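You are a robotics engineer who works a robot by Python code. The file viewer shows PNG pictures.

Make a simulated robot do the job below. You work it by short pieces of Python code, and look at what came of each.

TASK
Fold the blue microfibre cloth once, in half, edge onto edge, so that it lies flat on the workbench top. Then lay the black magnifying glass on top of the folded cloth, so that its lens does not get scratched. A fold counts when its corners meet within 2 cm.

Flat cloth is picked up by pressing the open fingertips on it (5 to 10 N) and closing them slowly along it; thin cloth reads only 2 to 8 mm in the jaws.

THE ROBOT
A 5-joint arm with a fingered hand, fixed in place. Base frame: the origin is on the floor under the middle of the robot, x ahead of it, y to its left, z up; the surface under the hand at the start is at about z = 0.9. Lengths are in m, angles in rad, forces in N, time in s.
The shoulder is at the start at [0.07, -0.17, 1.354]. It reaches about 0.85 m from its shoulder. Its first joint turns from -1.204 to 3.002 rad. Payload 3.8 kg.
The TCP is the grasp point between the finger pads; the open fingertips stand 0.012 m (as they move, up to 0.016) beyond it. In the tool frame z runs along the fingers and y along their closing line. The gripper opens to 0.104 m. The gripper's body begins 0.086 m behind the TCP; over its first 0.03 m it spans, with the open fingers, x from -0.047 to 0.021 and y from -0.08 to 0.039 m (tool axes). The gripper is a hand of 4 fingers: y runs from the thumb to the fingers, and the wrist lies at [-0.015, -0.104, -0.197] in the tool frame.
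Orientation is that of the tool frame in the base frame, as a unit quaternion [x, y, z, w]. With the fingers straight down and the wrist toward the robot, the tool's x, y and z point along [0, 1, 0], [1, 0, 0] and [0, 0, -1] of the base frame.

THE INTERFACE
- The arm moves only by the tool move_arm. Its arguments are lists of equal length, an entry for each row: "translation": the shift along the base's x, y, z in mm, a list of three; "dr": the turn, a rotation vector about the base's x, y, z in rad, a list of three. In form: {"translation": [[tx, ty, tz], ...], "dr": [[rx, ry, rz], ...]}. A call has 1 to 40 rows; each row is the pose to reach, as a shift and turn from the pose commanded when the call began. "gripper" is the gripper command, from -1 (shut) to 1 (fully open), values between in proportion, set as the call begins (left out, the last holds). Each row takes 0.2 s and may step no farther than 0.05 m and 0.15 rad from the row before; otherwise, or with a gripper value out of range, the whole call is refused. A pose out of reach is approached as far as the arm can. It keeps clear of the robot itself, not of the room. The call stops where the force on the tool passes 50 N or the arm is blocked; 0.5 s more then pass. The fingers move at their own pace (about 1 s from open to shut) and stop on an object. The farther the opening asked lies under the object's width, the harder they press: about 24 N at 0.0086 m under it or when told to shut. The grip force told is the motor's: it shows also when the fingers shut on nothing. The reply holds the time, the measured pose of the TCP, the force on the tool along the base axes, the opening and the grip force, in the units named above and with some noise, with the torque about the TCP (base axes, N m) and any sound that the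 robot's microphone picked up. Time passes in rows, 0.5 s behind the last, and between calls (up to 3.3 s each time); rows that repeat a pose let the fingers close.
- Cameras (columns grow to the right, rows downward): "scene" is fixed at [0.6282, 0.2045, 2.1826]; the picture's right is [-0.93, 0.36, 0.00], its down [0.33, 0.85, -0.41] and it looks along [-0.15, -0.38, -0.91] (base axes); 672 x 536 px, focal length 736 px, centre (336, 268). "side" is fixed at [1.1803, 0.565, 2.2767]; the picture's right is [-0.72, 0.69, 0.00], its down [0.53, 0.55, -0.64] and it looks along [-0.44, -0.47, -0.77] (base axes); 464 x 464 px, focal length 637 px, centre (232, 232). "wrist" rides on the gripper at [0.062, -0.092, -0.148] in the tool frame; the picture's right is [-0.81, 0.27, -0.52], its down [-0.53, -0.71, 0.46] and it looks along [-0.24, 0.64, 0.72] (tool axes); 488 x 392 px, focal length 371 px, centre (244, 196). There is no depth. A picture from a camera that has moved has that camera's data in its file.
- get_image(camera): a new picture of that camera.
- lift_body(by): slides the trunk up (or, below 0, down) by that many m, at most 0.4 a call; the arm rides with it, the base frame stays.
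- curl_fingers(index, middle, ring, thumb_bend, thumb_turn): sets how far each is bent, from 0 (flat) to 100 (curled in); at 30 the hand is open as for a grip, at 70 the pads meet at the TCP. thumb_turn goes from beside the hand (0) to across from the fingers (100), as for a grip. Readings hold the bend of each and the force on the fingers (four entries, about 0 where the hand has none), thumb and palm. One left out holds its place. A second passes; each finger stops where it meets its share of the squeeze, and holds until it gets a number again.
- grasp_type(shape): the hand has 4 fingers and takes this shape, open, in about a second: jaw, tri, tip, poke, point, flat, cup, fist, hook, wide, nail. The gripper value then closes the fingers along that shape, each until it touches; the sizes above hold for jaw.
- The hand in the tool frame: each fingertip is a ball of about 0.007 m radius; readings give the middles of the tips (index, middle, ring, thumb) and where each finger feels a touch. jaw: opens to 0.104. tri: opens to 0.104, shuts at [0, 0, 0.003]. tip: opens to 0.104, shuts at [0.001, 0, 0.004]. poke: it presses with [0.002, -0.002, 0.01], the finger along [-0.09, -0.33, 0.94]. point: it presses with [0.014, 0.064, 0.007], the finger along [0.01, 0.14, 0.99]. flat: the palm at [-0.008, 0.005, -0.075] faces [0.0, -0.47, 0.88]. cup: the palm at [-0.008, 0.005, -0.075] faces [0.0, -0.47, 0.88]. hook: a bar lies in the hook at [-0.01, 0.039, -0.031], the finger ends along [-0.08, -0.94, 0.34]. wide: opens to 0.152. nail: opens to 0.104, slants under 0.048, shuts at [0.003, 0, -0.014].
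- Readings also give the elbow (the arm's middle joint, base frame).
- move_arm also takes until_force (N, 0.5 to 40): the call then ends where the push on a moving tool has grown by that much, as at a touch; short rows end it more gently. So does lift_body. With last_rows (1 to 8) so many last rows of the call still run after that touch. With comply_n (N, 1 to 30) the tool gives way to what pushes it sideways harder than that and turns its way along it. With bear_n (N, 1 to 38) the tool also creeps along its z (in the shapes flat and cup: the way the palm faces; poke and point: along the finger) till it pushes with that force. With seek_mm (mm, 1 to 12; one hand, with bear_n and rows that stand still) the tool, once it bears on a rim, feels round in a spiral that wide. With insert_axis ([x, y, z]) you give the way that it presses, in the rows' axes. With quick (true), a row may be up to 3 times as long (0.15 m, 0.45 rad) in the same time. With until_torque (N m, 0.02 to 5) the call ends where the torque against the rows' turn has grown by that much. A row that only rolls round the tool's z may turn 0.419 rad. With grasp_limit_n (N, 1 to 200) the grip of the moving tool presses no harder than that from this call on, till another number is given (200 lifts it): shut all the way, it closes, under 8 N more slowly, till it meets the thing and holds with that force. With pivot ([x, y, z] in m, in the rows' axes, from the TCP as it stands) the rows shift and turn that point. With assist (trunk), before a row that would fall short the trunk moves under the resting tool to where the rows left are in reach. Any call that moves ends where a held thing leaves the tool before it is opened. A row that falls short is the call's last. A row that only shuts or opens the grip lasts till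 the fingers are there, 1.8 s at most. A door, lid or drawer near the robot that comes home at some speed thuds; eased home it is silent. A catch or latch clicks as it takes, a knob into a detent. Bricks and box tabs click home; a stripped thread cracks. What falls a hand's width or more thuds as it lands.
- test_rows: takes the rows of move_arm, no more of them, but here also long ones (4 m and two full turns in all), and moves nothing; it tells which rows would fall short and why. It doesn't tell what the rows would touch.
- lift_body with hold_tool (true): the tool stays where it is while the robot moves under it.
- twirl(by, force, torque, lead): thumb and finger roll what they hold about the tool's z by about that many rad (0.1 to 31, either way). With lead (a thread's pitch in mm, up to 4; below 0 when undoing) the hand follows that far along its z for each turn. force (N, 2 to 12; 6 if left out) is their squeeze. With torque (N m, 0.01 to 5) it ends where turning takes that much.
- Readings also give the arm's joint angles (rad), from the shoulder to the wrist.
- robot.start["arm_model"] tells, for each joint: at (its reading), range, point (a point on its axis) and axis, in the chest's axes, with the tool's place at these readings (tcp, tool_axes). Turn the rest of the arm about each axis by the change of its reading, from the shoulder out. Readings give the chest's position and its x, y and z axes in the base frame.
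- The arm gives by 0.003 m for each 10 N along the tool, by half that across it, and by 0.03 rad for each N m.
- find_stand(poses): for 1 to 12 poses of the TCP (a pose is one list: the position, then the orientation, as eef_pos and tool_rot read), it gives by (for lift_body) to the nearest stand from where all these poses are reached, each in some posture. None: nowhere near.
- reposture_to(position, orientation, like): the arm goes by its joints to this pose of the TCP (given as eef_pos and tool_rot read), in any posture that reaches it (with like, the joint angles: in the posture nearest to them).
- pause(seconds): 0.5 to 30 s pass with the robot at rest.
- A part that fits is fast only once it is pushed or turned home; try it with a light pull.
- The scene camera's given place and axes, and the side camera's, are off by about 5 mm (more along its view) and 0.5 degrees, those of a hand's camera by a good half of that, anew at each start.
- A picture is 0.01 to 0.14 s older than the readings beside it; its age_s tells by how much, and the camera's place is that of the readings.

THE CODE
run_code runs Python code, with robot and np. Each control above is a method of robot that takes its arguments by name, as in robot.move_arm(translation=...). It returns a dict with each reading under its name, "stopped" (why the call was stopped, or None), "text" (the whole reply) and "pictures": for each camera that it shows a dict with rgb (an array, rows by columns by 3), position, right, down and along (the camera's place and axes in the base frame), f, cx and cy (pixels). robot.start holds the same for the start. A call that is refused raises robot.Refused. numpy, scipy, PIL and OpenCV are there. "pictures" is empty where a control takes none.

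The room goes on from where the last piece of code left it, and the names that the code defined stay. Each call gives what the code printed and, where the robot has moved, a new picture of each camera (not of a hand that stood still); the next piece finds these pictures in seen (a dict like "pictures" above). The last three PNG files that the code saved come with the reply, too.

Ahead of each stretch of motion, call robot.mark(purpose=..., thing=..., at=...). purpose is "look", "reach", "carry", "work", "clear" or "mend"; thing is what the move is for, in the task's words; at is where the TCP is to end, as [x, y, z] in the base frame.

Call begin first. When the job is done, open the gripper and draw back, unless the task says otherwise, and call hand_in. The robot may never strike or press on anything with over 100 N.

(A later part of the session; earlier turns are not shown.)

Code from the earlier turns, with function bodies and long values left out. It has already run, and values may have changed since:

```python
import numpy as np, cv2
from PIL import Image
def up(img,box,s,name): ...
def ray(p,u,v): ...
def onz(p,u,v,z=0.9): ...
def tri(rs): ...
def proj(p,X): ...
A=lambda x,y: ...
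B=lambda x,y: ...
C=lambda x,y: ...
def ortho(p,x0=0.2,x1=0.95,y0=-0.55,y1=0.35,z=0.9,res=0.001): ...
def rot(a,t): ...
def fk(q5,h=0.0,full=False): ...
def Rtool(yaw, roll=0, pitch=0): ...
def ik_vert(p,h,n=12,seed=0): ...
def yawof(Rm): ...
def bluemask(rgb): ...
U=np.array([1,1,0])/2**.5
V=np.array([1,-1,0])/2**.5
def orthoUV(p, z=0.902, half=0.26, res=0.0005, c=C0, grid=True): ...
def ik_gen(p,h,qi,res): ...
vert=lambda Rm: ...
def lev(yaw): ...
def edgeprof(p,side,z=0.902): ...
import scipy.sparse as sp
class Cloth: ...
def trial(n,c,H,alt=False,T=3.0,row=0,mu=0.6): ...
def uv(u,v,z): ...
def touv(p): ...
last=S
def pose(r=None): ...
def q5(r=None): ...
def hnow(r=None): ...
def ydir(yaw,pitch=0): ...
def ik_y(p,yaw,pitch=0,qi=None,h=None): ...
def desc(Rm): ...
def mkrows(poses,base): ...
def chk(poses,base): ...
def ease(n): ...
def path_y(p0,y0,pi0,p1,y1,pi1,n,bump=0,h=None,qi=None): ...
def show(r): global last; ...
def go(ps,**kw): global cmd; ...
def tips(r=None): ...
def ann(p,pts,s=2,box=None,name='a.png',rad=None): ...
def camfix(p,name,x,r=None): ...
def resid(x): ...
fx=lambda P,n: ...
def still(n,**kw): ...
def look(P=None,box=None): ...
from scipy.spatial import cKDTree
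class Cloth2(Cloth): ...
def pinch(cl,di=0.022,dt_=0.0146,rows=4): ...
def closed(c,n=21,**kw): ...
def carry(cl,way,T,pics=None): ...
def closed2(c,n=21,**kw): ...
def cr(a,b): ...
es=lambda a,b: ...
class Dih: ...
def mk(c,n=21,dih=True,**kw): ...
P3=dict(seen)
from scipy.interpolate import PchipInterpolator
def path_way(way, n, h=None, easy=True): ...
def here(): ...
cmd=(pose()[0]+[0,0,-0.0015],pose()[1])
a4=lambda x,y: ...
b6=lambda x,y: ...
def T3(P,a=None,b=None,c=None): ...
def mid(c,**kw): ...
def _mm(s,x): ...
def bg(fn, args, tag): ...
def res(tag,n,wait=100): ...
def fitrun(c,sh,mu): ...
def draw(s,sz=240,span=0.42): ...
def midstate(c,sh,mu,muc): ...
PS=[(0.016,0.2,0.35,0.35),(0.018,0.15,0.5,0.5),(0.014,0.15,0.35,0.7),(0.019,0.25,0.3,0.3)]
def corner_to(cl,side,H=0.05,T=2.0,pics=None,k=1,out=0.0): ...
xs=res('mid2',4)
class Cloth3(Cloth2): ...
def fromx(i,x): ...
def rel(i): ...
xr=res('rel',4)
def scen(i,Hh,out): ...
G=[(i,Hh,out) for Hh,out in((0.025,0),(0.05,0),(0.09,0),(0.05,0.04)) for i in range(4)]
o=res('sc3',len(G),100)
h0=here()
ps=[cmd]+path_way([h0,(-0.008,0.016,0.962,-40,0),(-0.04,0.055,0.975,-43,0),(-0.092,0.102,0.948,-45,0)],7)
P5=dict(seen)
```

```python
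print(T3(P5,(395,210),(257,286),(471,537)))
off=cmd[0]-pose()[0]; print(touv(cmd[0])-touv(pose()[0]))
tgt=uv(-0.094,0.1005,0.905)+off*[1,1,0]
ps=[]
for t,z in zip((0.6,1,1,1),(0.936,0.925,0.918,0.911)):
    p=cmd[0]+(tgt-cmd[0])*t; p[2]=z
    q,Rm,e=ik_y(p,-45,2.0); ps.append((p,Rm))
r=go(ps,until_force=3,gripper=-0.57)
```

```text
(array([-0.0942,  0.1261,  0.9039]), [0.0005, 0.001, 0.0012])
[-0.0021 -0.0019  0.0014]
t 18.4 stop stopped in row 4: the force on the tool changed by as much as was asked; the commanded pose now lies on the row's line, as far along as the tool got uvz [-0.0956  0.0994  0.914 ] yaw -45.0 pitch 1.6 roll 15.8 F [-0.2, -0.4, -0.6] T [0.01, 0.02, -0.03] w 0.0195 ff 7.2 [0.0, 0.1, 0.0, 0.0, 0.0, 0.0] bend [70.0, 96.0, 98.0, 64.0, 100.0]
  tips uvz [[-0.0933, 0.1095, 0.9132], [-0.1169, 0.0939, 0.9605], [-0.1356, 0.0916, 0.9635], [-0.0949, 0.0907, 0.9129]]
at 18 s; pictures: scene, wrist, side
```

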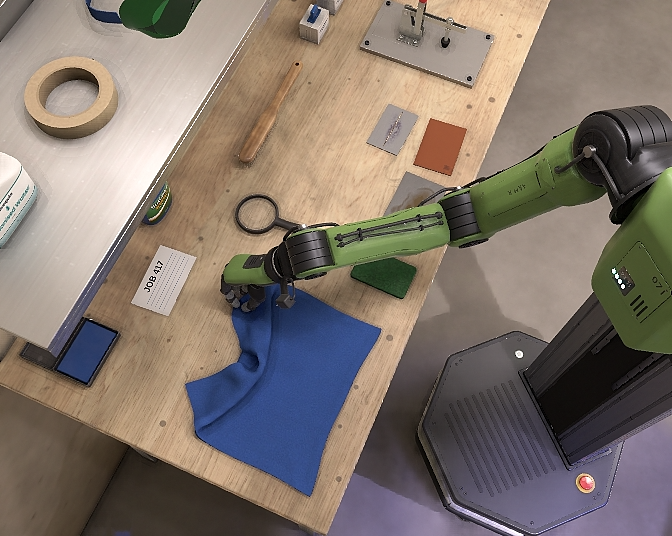

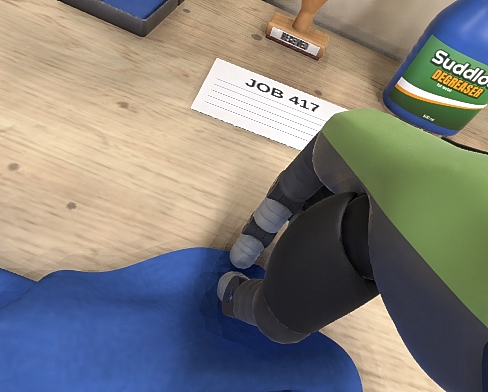

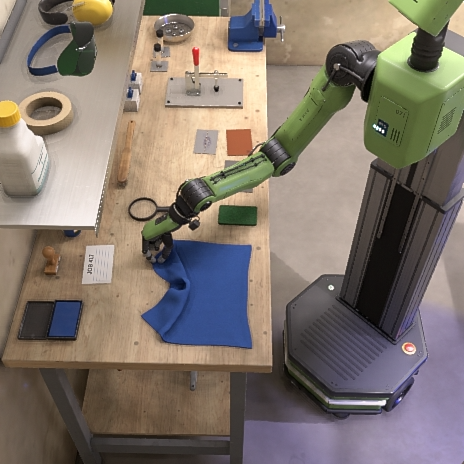

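```python
P6=dict(seen);print(last['text'])
ann(fx(P6,'wrist'),tips()[[0,3]],6,(150,200,330,350),'c.png',0.007)
i1=ann(fx(P6,'scene'),tips()[[0,3]],9,(210,270,280,340),None,0.007);i2=ann(fx(P6,'side'),tips()[[0,3]],9,(130,220,200,290),None,0.007)
Image.fromarray(np.hstack([i1,i2])).save('a.png')
```

```text
time_s: 18.4
eef_pos: [0.6007, -0.3179, 0.914]
tool_rot: [0.914, 0.381, 0.132, -0.04]
force: [-0.2, -0.4, -0.6]
torque: [0.01, 0.02, -0.03]
grip_width: 0.0195
finger_force: 7.2
shape: tip
bend: [70.0, 96.0, 98.0, 64.0, 100.0]
finger forces: [0.0, 0.1, 0.0, 0.0, 0.0, 0.0]
fingertips: [[0.0019, 0.0101, 0.0017], [-0.0078, -0.0043, -0.0507], [-0.025, -0.0065, -0.0587], [0.0005, -0.0087, 0.001]]
joint angles: [0.3, 0.314, 0.0, 1.517, 0.0, -1.162, 0.883]
elbow: [0.195, -0.2742, 1.0529]
joints allow a turn about the tool's z of: [0.0, 0.0]
trunk travel left (down, up): [-0.806, 0.134]
chest position: [-0.0007, -0.0003, 1.3548]
chest axes: [[1.0, 0.0001, 0.0], [-0.0001, 1.0, 0.0003], [0.0, -0.0003, 1.0]]
stopped in row 4: the force on the tool changed by as much as was asked; the commanded pose now lies on the row's line, as far along as the tool got
at 18 s; pictures: c.png, a.png
```

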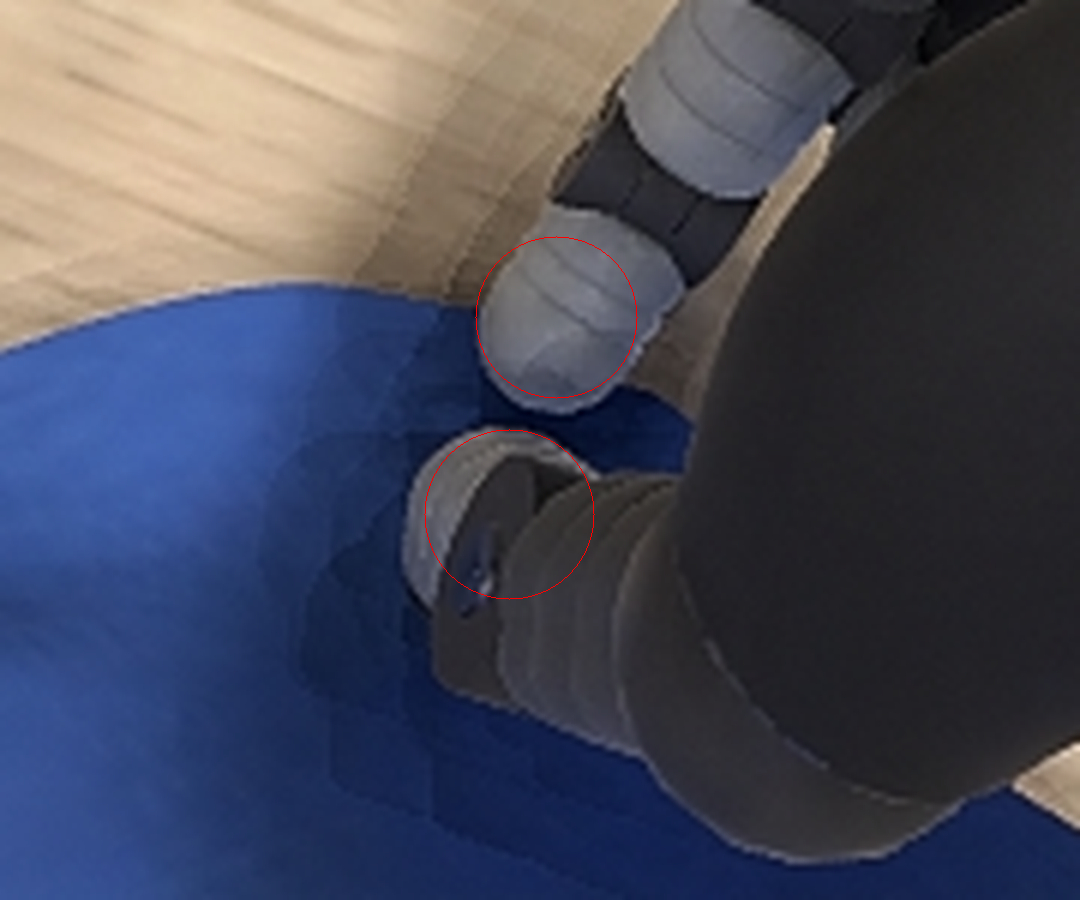

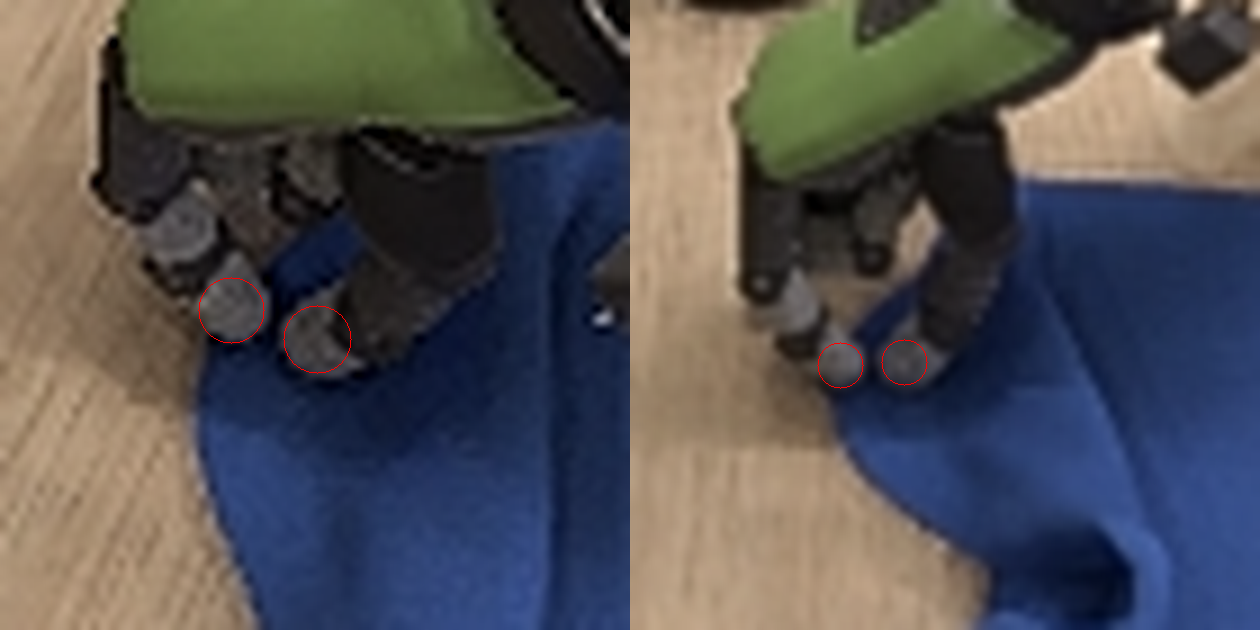

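```python
robot.mark(purpose='work',thing='blue microfibre cloth (right corner onto its mate)',at=uv(-0.135,-0.128,0.92).tolist())
r=still(2,gripper=-1)
ps=path_way([here(),(-0.098,0.09,0.937,-43,1),(-0.104,0.055,0.953,-37,0)],5)
r=go(ps);P7=dict(seen)
```

```text
t 19.3 stop None uvz [-0.0959  0.0996  0.9143] yaw -45.0 pitch 1.8 roll 15.7 F [0.8, -0.2, -0.2] T [0.02, -0.02, 0.02] w 0.011 ff 6.9 [0.0, 0.0, 0.1, 0.1, 0.0, 0.0] bend [71.0, 100.0, 100.0, 67.0, 100.0]
  tips uvz [[-0.0934, 0.1056, 0.9135], [-0.1201, 0.0937, 0.9678], [-0.1374, 0.0925, 0.9706], [-0.0944, 0.0945, 0.9127]]
t 20.3 stop stopped in row 3: the held thing left the tool; the commanded pose is now the measured one uvz [-0.0952  0.0962  0.9253] yaw -44.5 pitch 1.2 roll 14.2 F [0.0, -0.2, -0.2] T [0.01, -0.01, -0.01] w 0.0033 ff 0.0 [0.1, 0.0, 0.1, 0.0, 0.1, 0.1] bend [68.0, 93.0, 95.0, 71.0, 100.0]
  tips uvz [[-0.0932, 0.1047, 0.9218], [-0.1162, 0.0909, 0.9691], [-0.1331, 0.0883, 0.9733], [-0.0939, 0.0892, 0.9228]]
at 20 s; pictures: scene, wrist, side
```

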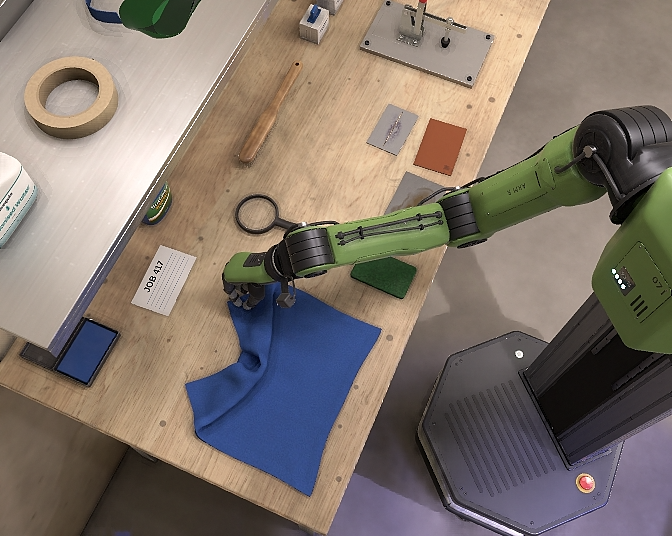

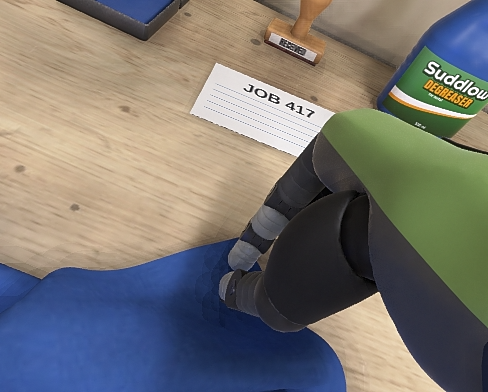

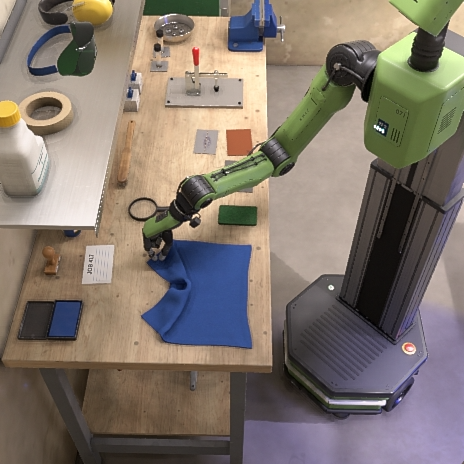

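```python
P7=dict(seen)
robot.mark(purpose='mend',thing='blue microfibre cloth (right back corner)',at=uv(-0.095,0.097,0.912).tolist())
ps=path_way([here(),(-0.0955,0.0965,0.932,-45,1.5)],2)
r=go(ps,gripper=-0.4);P8=dict(seen)
ann(fx(P8,'wrist'),tips()[[0,3]],4,(100,180,380,392),'c.png',0.007)
Image.fromarray(orthoUV(fx(P8,'wrist'),0.904,0.1,0.00025,c=uv(-0.1,0.1,0.9))).save('b.png')
```

```text
t 21.7 stop None uvz [-0.0984  0.0957  0.9318] yaw -45.2 pitch 1.8 roll 15.2 F [-0.2, 0.3, 0.0] T [-0.01, 0.02, 0.0] w 0.0294 ff 0.1 [0.0, 0.0, 0.1, 0.0, 0.0, 0.0] bend [57.0, 93.0, 95.0, 58.0, 100.0]
  tips uvz [[-0.0975, 0.1181, 0.9284], [-0.1203, 0.0915, 0.9745], [-0.137, 0.0869, 0.9791], [-0.0976, 0.0721, 0.9274]]
at 22 s; pictures: scene, wrist, side, c.png, b.png
```

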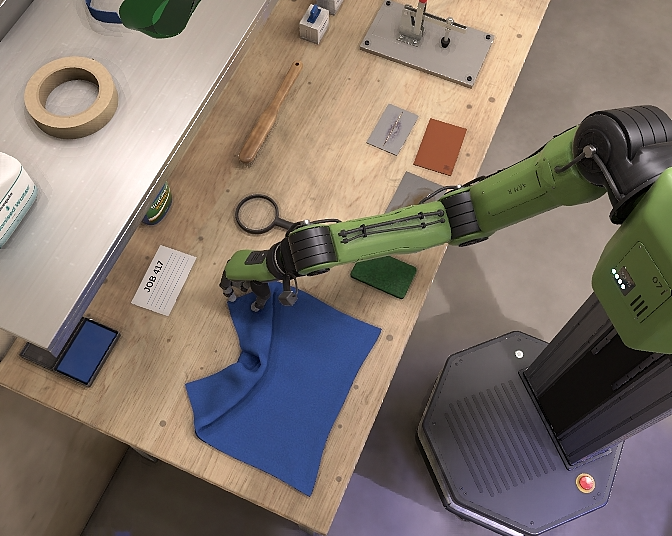

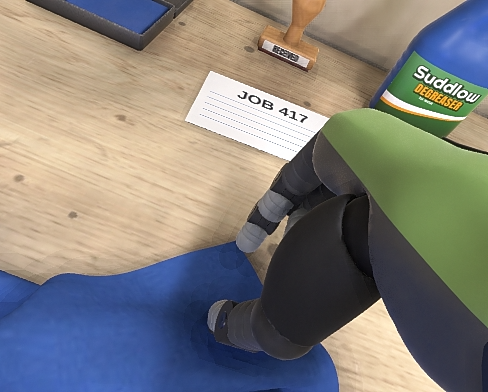

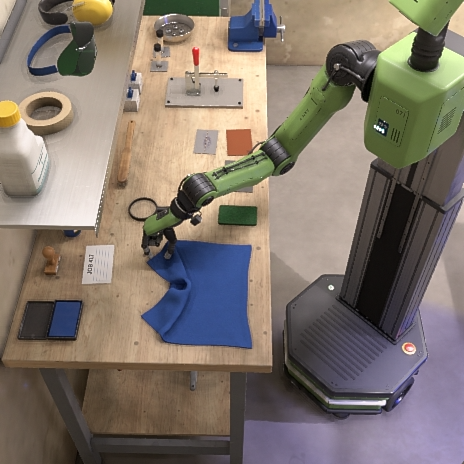

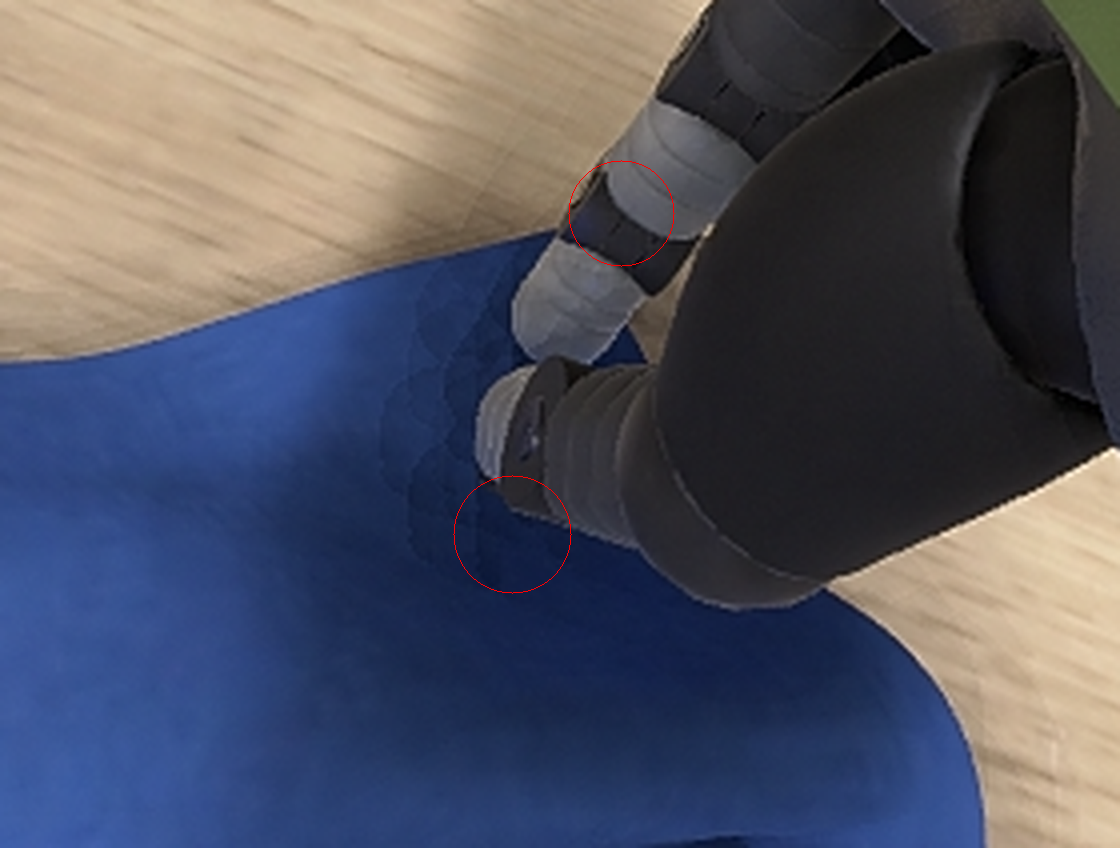

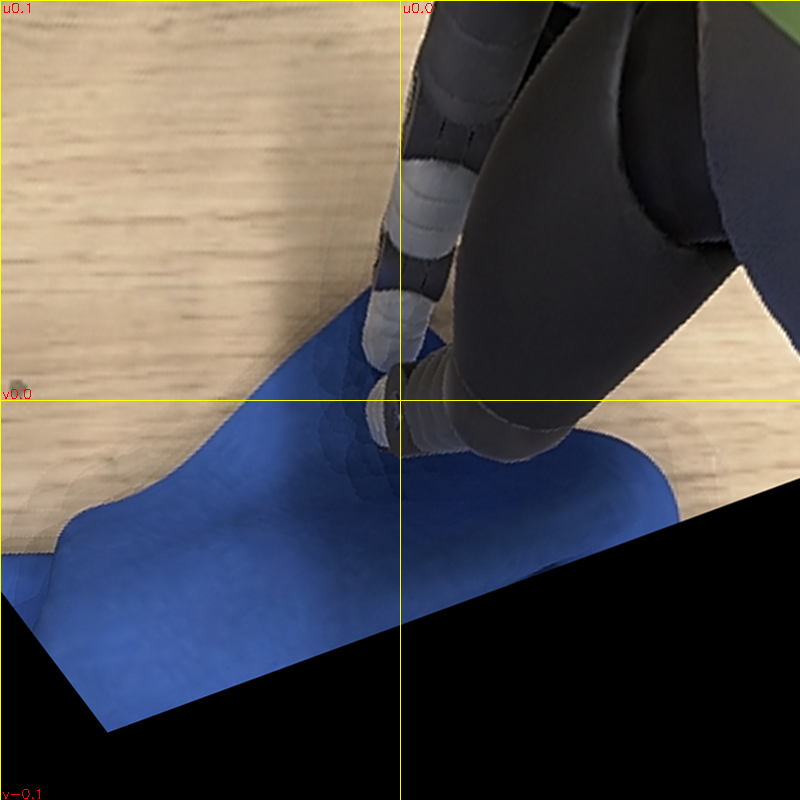

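```python
P8=dict(seen)
tgt=cmd[0]+0.002*U+0.003*V
ps=[]
for t,z in zip((0.7,1,1),(0.925,0.918,0.911)):
    p=cmd[0]+(tgt-cmd[0])*t; p[2]=z
    q,Rm,e=ik_y(p,-45,0.8); ps.append((p,Rm))
r=go(ps,until_force=3)
r=still(4,bear_n=7.5,insert_axis=[0,0,-1])
```

```text
t 23.4 stop stopped in row 3: the force on the tool changed by as much as was asked; the commanded pose now lies on the row's line, as far along as the tool got uvz [-0.0949  0.0983  0.9136] yaw -45.0 pitch 1.1 roll 15.3 F [-0.4, 0.2, 1.3] T [-0.01, 0.01, 0.04] w 0.0298 ff 0.0 [0.1, 0.1, 0.0, 0.1, 0.1, 0.1] bend [57.0, 93.0, 95.0, 58.0, 100.0]
  tips uvz [[-0.094, 0.1207, 0.9099], [-0.117, 0.0946, 0.9563], [-0.1337, 0.0901, 0.9609], [-0.0942, 0.0747, 0.9095]]
t 24.7 stop None uvz [-0.095   0.0989  0.9143] yaw -45.1 pitch 1.3 roll 15.4 F [-1.1, -2.3, 6.8] T [0.08, 0.11, 0.05] w 0.0292 ff 0.1 [0.0, 0.0, 0.0, 0.0, 0.0, 0.1] bend [57.0, 93.0, 95.0, 58.0, 100.0]
  tips uvz [[-0.0941, 0.1213, 0.9107], [-0.1158, 0.0931, 0.9575], [-0.1338, 0.0906, 0.9615], [-0.0942, 0.0753, 0.9101]]
at 25 s; pictures: scene, wrist, side
```

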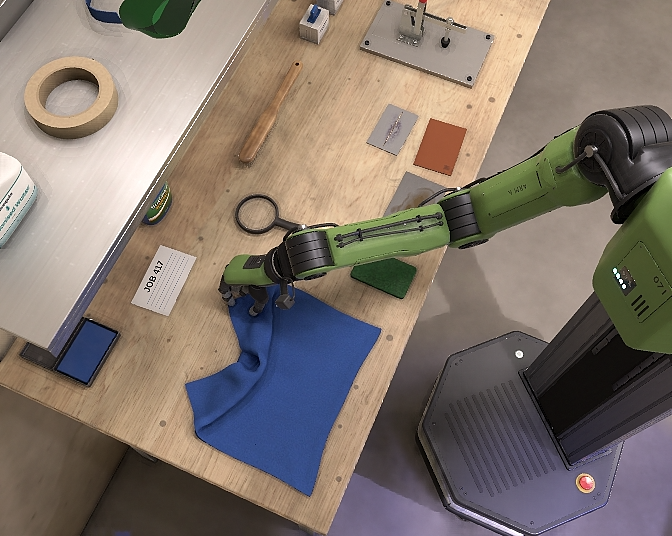

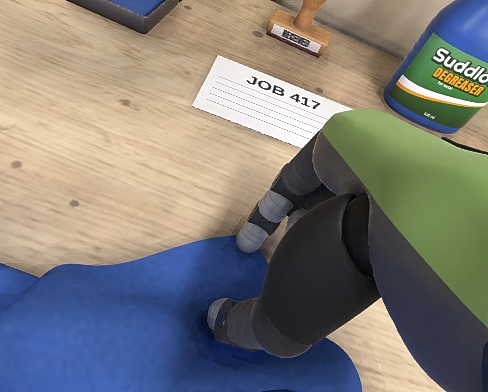

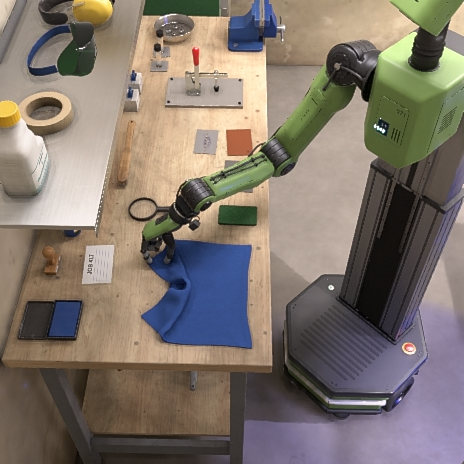

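```python
r=still(4,bear_n=7.5,insert_axis=[0,0,-1],gripper=-0.62)
r=still(4,bear_n=5,insert_axis=[0,0,-1],gripper=-1)
P9=r['pictures'];print(P9.keys())
ann(fx(P9,'wrist'),tips()[[0,3]],6,(150,200,330,350),'c.png',0.007)
```

```text
t 26.0 stop None uvz [-0.0947  0.0972  0.9125] yaw -45.1 pitch 1.1 roll 15.5 F [0.4, 0.0, 5.4] T [0.06, 0.0, 0.0] w 0.0162 ff 1.8 [0.0, 0.0, 0.0, 0.1, 0.0, 0.0] bend [71.0, 97.0, 99.0, 64.0, 100.0]
  tips uvz [[-0.0924, 0.1049, 0.911], [-0.1177, 0.0937, 0.9618], [-0.1366, 0.089, 0.9655], [-0.0928, 0.0857, 0.9118]]
t 27.3 stop None uvz [-0.095   0.0974  0.9125] yaw -45.2 pitch 1.2 roll 15.6 F [1.8, 0.7, 5.3] T [-0.01, 0.0, 0.0] w 0.0067 ff 6.8 [0.1, 0.1, 0.1, 0.0, 0.0, 0.0] bend [71.0, 100.0, 100.0, 67.0, 100.0]
  tips uvz [[-0.0927, 0.1005, 0.9111], [-0.1191, 0.0945, 0.9659], [-0.1365, 0.0918, 0.9698], [-0.0938, 0.0903, 0.9114]]
dict_keys([])
Traceback (most recent call last):
  File "code37", line 5, in <module>
    ann(fx(P9,'wrist'),tips()[[0,3]],6,(150,200,330,350),'c.png',0.007)
        ~~^^^^^^^^^^^^
  File "code12", line 30, in <lambda>
    fx=lambda P,n:camfix(P[n],n,XC)
                         ~^^^
KeyError: 'wrist'
at 27 s; pictures: scene, wrist, side
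```

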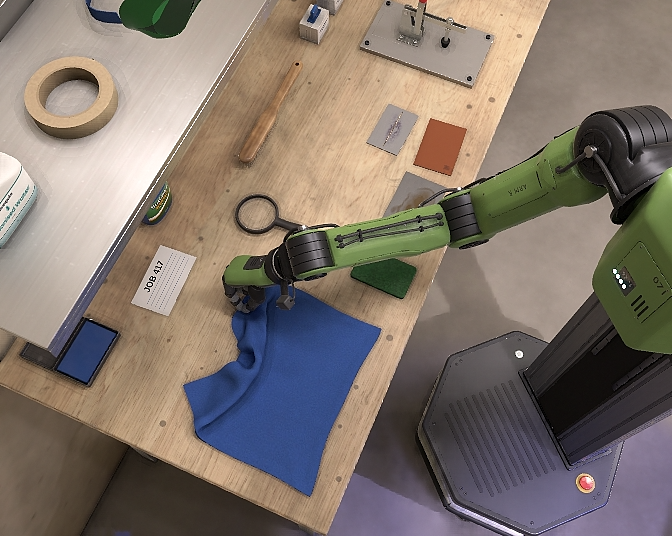

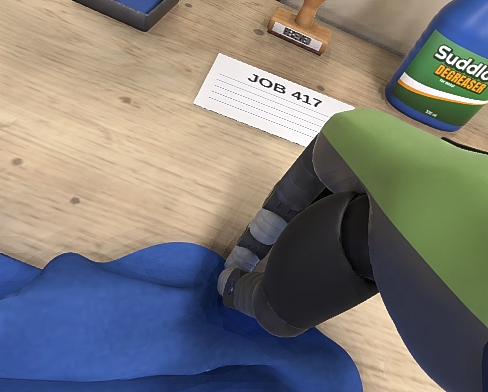

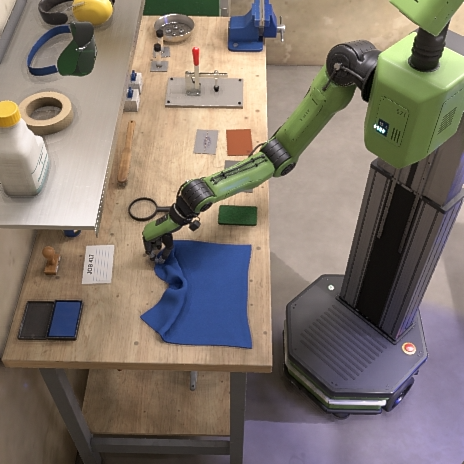

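```python
P9=dict(seen)
def zoom(P,name='c.png',box=(150,200,330,350)):
    im=ann(fx(P,'wrist'),[],6,box,None).astype(float);im=255*(im/255)**0.6;Image.fromarray(im.astype(np.uint8)).save(name)
zoom(P9)
i1=ann(fx(P9,'scene'),[],9,(210,270,280,340),None,0.007);i2=ann(fx(P9,'side'),[],9,(130,220,200,290),None,0.007)
Image.fromarray((255*(np.hstack([i1,i2])/255.)**0.6).astype(np.uint8)).save('a.png')
zoom(P3,'b.png')
```

```text
at 27 s; pictures: c.png, a.png, b.png
```

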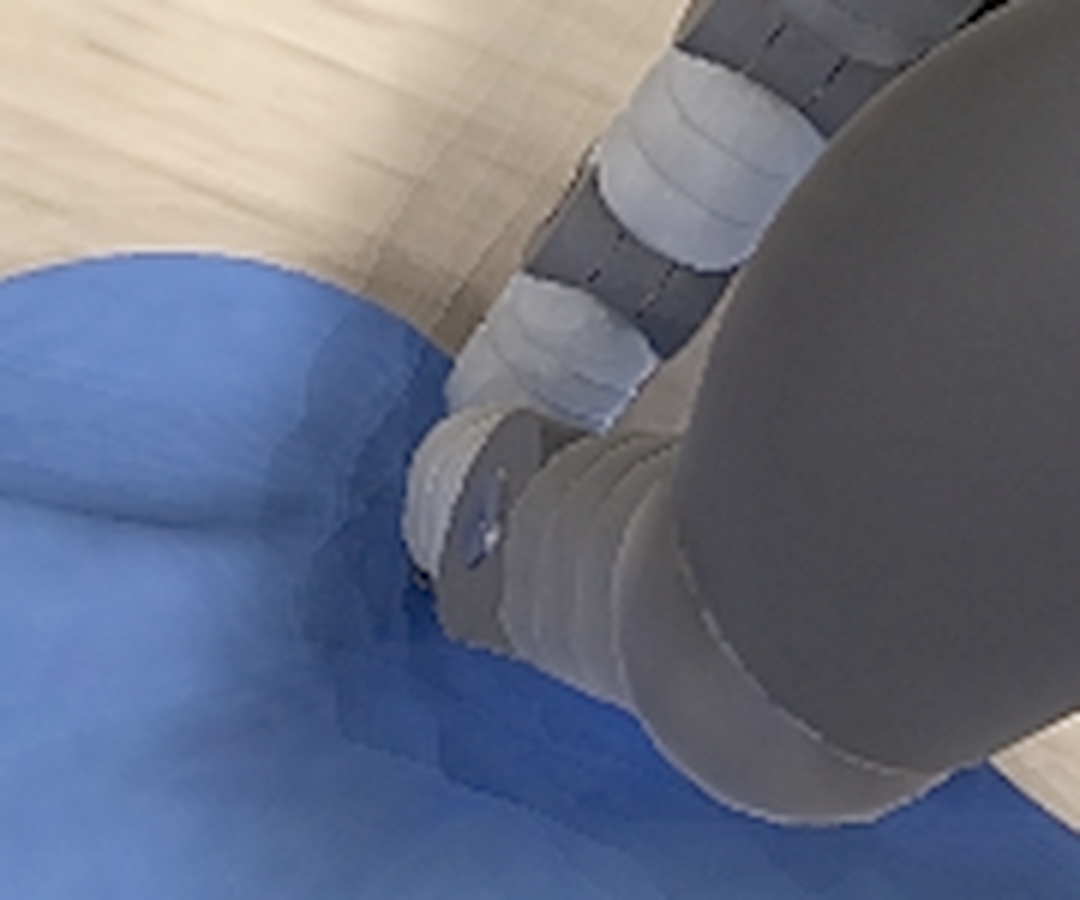

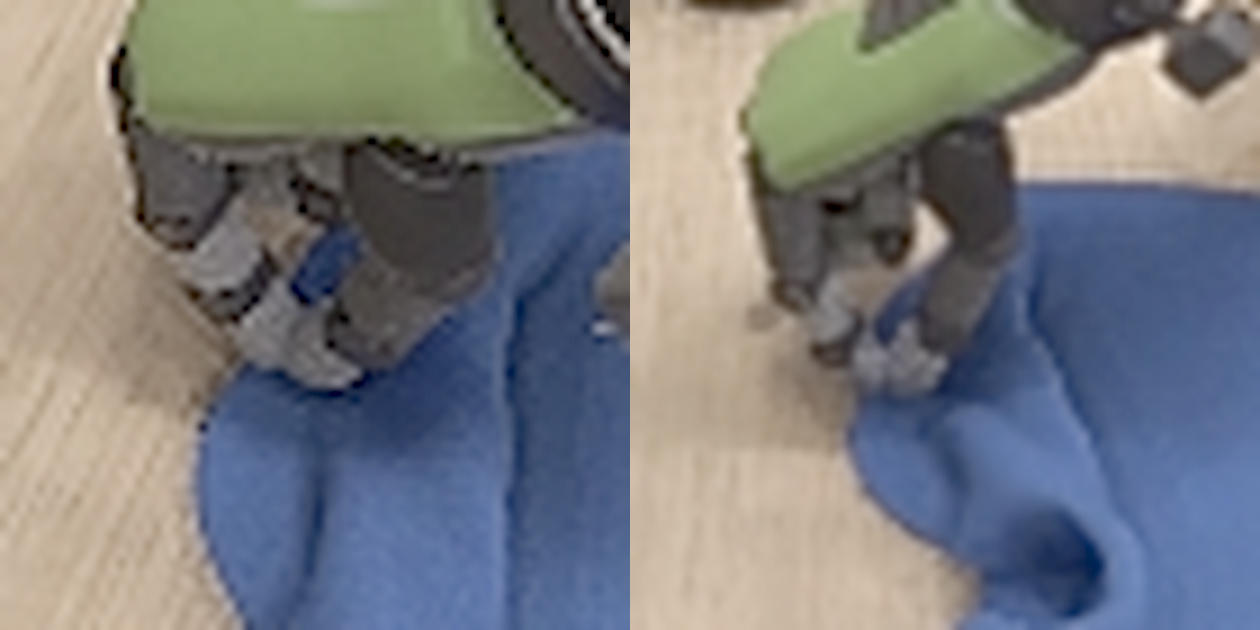

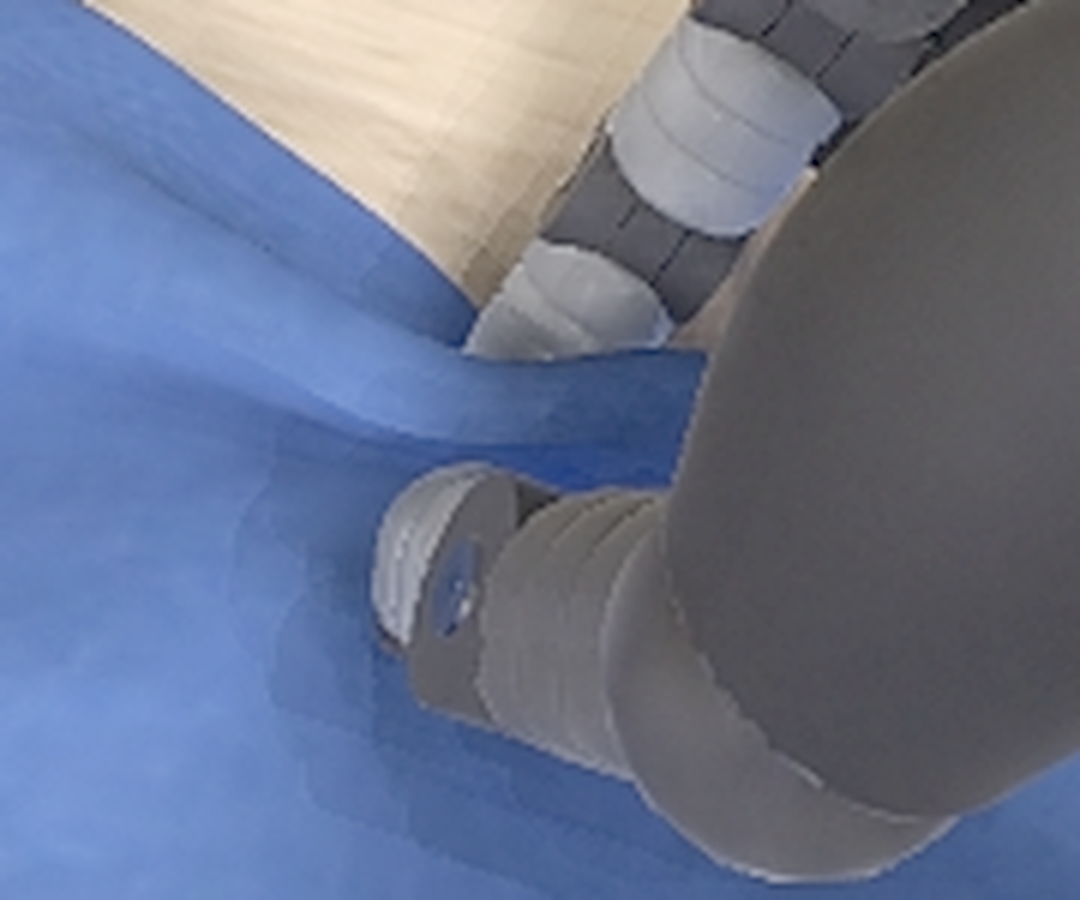

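```python
def gpinch(cl,col=1):
    n=cl.n;ids=[col,n+col,3*n+col,4*n+col,2*n+col];h=0.016;p0=cl.x[ids].copy()
    d=p0[3]-p0[0];d[2]=0;d/=np.linalg.norm(d);c_=(p0[0]+p0[3])/2;c_[2]=0;Z=np.array([0,0,1.])
    def f(t):
        a=t*np.radians(82);b=t*np.radians(60);w=h*np.cos(a);w2=h*np.cos(b)
        X=np.array([c_-(w+w2)*d,c_-w*d+Z*h*np.sin(b),c_+w*d+Z*h*np.sin(b),c_+(w+w2)*d,c_+Z*h*(np.sin(a)+np.sin(b))]);k=min(1,t*3)
        return X*k+p0*(1-k)
    cl.run(0.7,ids,f);cl.ids=[n+col,3*n+col];return d
def carry2(cl,way,T,pics=None,sz=170):
    # way rows: dx,dy,dz,yaw change
    way=np.array(way,float);d=np.r_[0,np.cumsum(np.linalg.norm(np.diff(way[:,:3],axis=0),axis=1))];p0=cl.x[cl.ids].copy();c0=p0.mean(0);F=PchipInterpolator(d/d[-1],way)(np.linspace(0,1,201))
    def f(t):
        k=min(199,int(t*200));w=F[k]+(F[k+1]-F[k])*(t*200-k);c,s_=np.cos(w[3]),np.sin(w[3]);return (p0-c0)@np.array([[c,s_,0],[-s_,c,0],[0,0,1]])+w[:3]
    for a in range(3):
        cl.run(T/3,cl.ids,lambda t:f((a+t)/3))
        if pics is not None:pics.append(cl.draw(sz))
def scen(i,drag):
    cl=fromx(i,xr[i]);r=[]
    if drag is not None:
        cl.ids=[22];carry(cl,[(0,0,0),(-drag[1],drag[0],0)],0.6);cl.run(0.3)
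    r.append(cl.draw(170));d=gpinch(cl);a0=np.arctan2(d[1],d[0]);c0=cl.x[cl.ids].mean(0);tg=cl.x[20*21+1]+[-0.058,0,0.016];dd=tg-c0
    rotn=-a0+np.radians(25)
    way=[np.r_[c0,0],np.r_[c0+dd*0.12+[0,0,0.03],0.1*rotn],np.r_[c0+dd*0.4+[0,0,0.035],0.4*rotn],np.r_[c0+dd*0.8+[0,0,0.025],0.8*rotn],np.r_[tg,rotn]]
    carry2(cl,way,2.2,r);cl.run(1.0);r.append(cl.draw(170));return np.hstack(r),cl.err(),np.degrees(a0),cl.x.copy()
G=[(i,dr) for dr in(None,(-0.045,0.02)) for i in range(4)]
pr=bg(scen,G,'sc4');o=res('sc4',len(G),110)
for g,x in zip(G,o): print(g,x and x[1:3])
if all(o): Image.fromarray(np.vstack([x[0] for x in o])).save('a.png')
```

```text
(0, None) (array([0.097, 0.112]), np.float64(-44.83213947686834))
(1, None) (array([0.072, 0.157]), np.float64(-45.896909433699804))
(2, None) (array([0.103, 0.236]), np.float64(-44.75291248779897))
(3, None) (array([0.042, 0.042]), np.float64(-16.64352920326799))
(0, (-0.045, 0.02)) (array([0.261, 0.321]), np.float64(-7.3318441068021425))
(1, (-0.045, 0.02)) (array([0.064, 0.293]), np.float64(-3.1945165777494267))
(2, (-0.045, 0.02)) (array([0.078, 0.274]), np.float64(-7.768700950532724))
(3, (-0.045, 0.02)) (array([0.32, 0.32]), np.float64(6.357913160627029))
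at 27 s; pictures: a.png
```

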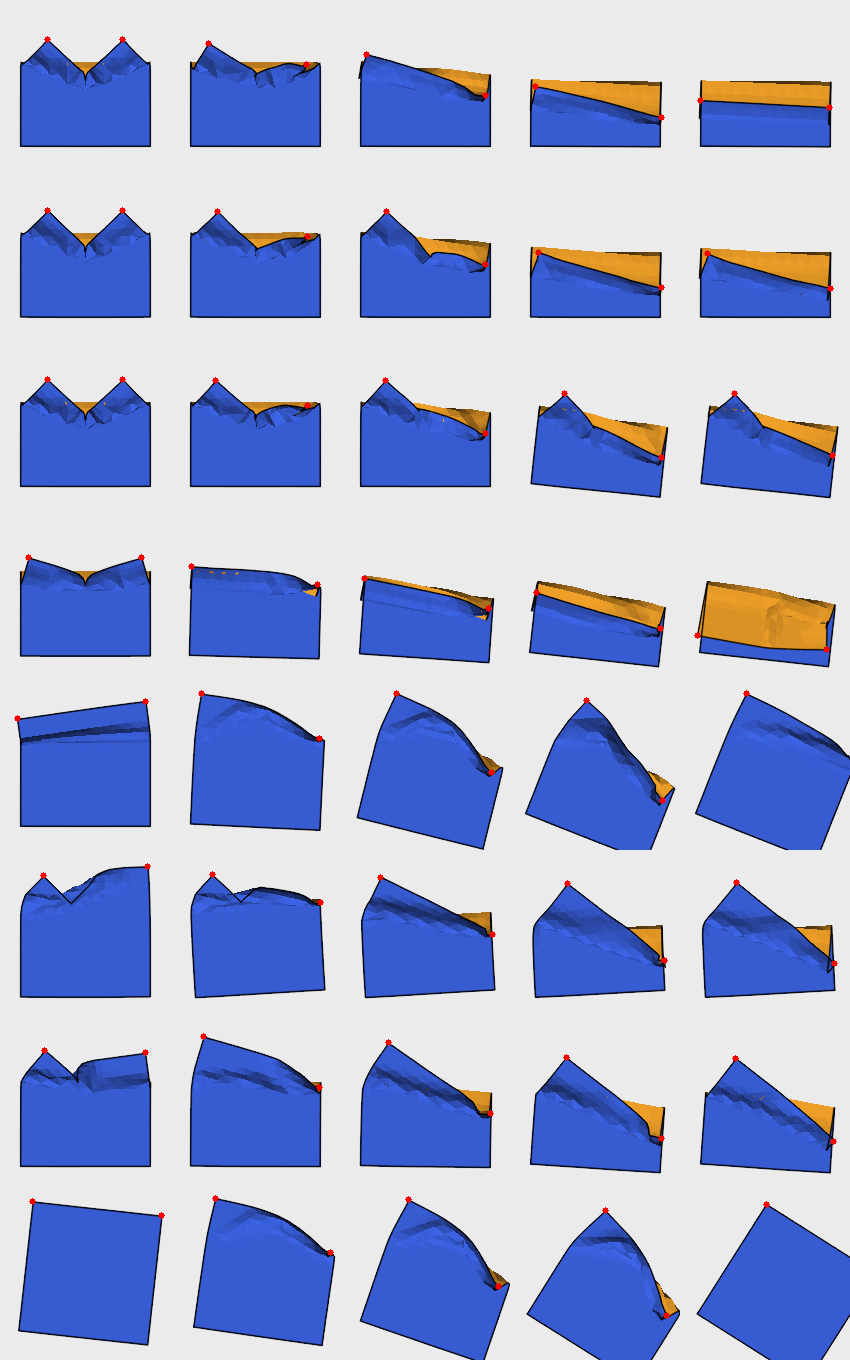

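```python
def lpinch(cl,line,lock):
    # line: 5 vertices from the index side to the thumb side
    ids=[line[0],line[1],line[3],line[4],line[2]];h=np.linalg.norm(cl.x0[line[0]]-cl.x0[line[1]]);h=min(h,0.019);p0=cl.x[ids].copy()
    d=p0[3]-p0[0];d[2]=0;d/=np.linalg.norm(d);c_=(p0[0]+p0[3])/2;c_[2]=0;Z=np.array([0,0,1.])
    def f(t):
        a=t*np.radians(82);b=t*np.radians(55);w=h*np.cos(a);w2=h*np.cos(b)
        X=np.array([c_-(w+w2)*d,c_-w*d+Z*h*np.sin(b),c_+w*d+Z*h*np.sin(b),c_+(w+w2)*d,c_+Z*h*(np.sin(a)+np.sin(b))]);k=min(1,t*3)
        return X*k+p0*(1-k)
    cl.run(0.7,ids,f);cl.ids=[line[1],line[3]]+([line[2]] if lock else []);return d
def scen(i,kind,lock,Hh=0.04):
    cl=fromx(i,xr[i]);n=21;r=[]
    if kind=='bias': line=[k*n+k for k in range(5)];rotn=np.radians(40);tg=cl.x[20*n]+[-0.046,0.046,0.016]
    else: line=[n+20-k for k in range(5)];rotn=np.radians(35);tg=cl.x[20*n+20]+[-0.026,-0.05,0.016]
    d=lpinch(cl,line,lock);r.append(cl.draw(150));c0=cl.x[cl.ids].mean(0);tg=tg+(c0-cl.x[cl.ids[:2]].mean(0));dd=tg-c0
    way=[np.r_[c0,0],np.r_[c0+dd*0.12+[0,0,0.8*Hh],0.1*rotn],np.r_[c0+dd*0.4+[0,0,Hh],0.4*rotn],np.r_[c0+dd*0.8+[0,0,0.7*Hh],0.8*rotn],np.r_[tg,rotn]]
    carry2(cl,way,2.2,r,150);cl.run(1.0);r.append(cl.draw(150));return np.hstack(r),cl.err(),cl.x.copy()
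G=[(i,k,l) for k in('bias','edge') for l in(0,1) for i in range(4)]
pr=bg(scen,G,'sc5');o=res('sc5',len(G),115);print(sum(x is not None for x in o))
```

```text
16
at 27 s; pictures: none, as the robot has not moved
```

```python
o=res('sc5',len(G),100)
for g,x in zip(G,o): print(g,x and x[1])
Image.fromarray(np.hstack([np.vstack([x[0] for x in o[:8]]),np.vstack([x[0] for x in o[8:]])])).save('a.png')
```

```text
(0, 'bias', 0) [0.098 0.131]
(1, 'bias', 0) [0.06  0.286]
(2, 'bias', 0) [0.121 0.231]
(3, 'bias', 0) [0.085 0.075]
(0, 'bias', 1) [0.074 0.097]
(1, 'bias', 1) [0.069 0.115]
(2, 'bias', 1) [0.101 0.222]
(3, 'bias', 1) [0.09  0.007]
(0, 'edge', 0) [0.013 0.007]
(1, 'edge', 0) [0.019 0.009]
(2, 'edge', 0) [0.19  0.016]
(3, 'edge', 0) [0.022 0.009]
(0, 'edge', 1) [0.009 0.006]
(1, 'edge', 1) [0.016 0.009]
(2, 'edge', 1) [0.191 0.06 ]
(3, 'edge', 1) [0.014 0.035]
at 27 s; pictures: a.png
```

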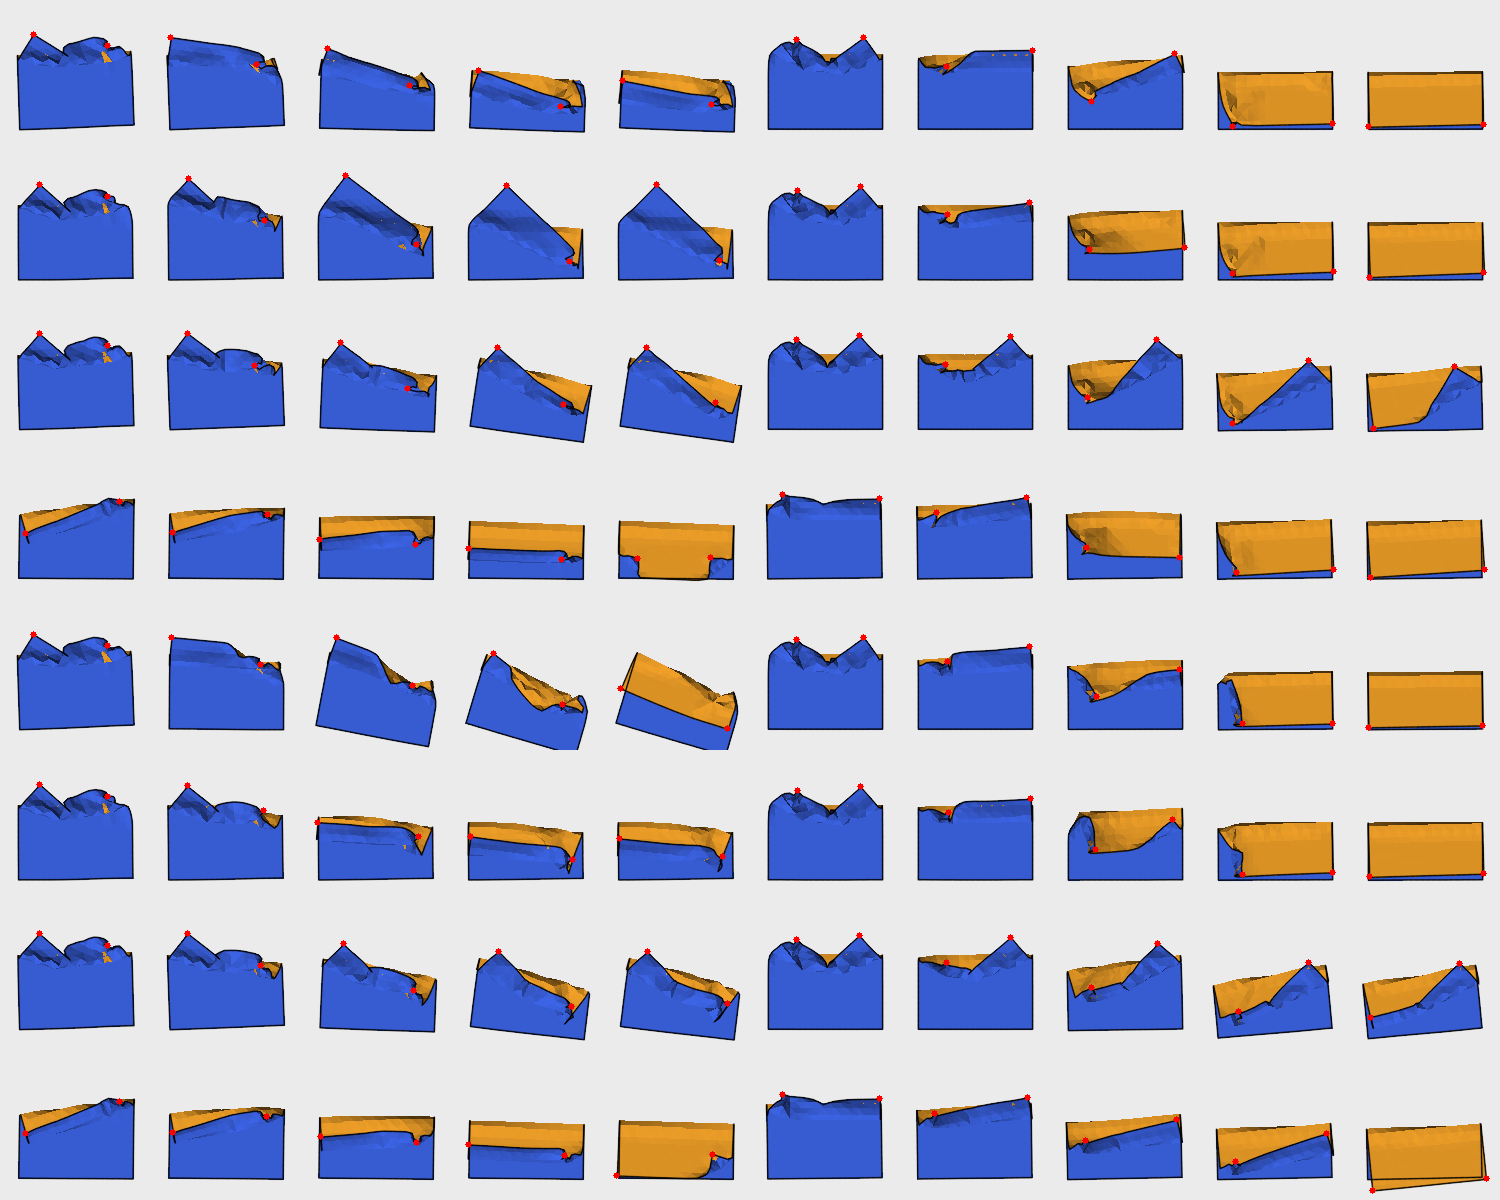

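```python
print('F',T3(P9,((183.5-130)*4,(385-250)*4),((140.5-105)*6,(316-215)*6)))
cmd=(pose()[0]+[0,0,-0.001],pose()[1])
robot.mark(purpose='reach',thing='blue microfibre cloth (left back corner)',at=uv(0.06,0.097,0.912).tolist())
ps=path_way([here(),(-0.092,0.10,0.94,-43,1),(-0.03,0.105,0.972,-27,0),(0.04,0.102,0.965,-8,0),(0.06,0.099,0.95,-2,0)],10)
print(desc(ps[-1][1]),chk(ps,cmd))
r=go(ps,gripper=-0.1)
```

```text
F (array([0.0778, 0.1258, 0.9087]), [0.0004, 0.0004])
yaw -2.0 pitch 0.0 roll -3.6 (np.float64(0.02672816052515021), 0.11806800722478092)
t 29.7 stop None uvz [0.0599 0.101  0.9472] yaw -2.0 pitch -0.5 roll -3.7 F [0.4, 0.4, 0.0] T [-0.02, -0.04, -0.01] w 0.0469 ff 0.1 [0.1, 0.2, 0.1, 0.0, 0.1, 0.0] bend [52.0, 93.0, 95.0, 52.0, 100.0]
  tips uvz [[0.08, 0.1237, 0.9423], [0.0531, 0.1025, 0.995], [0.0398, 0.1108, 1.0036], [0.0377, 0.078, 0.9456]]
at 30 s; pictures: scene, wrist, side
```

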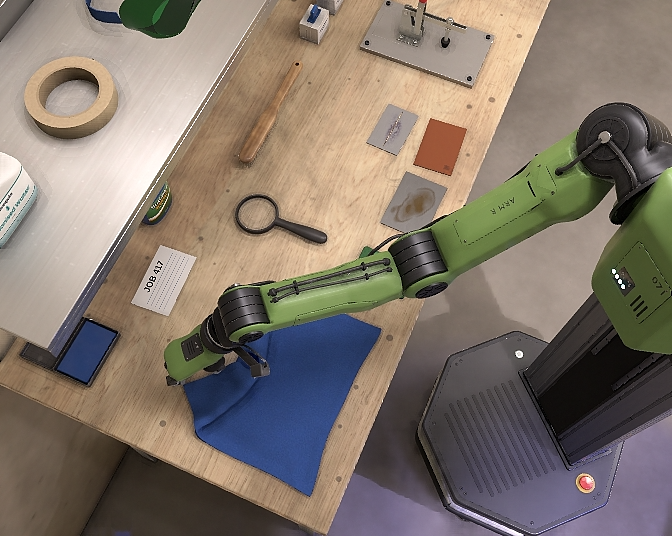

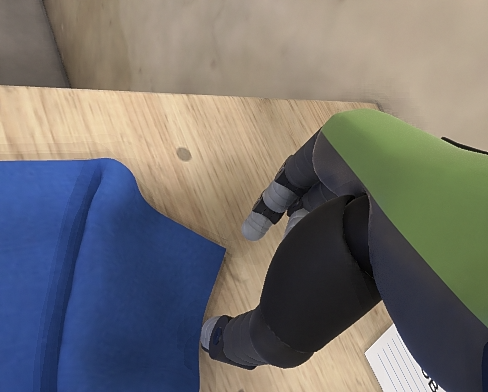

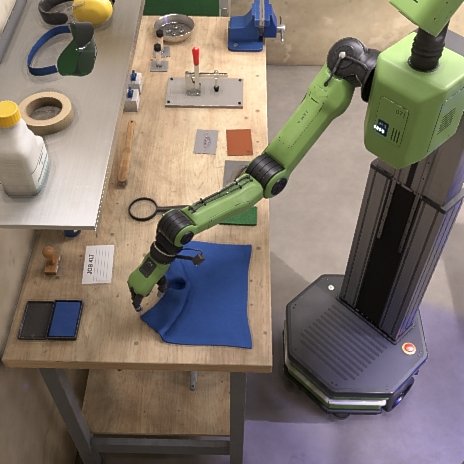

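```python
P10=dict(seen);look()
```

```text
at 30 s; pictures: a.png, b.png, c.png
```

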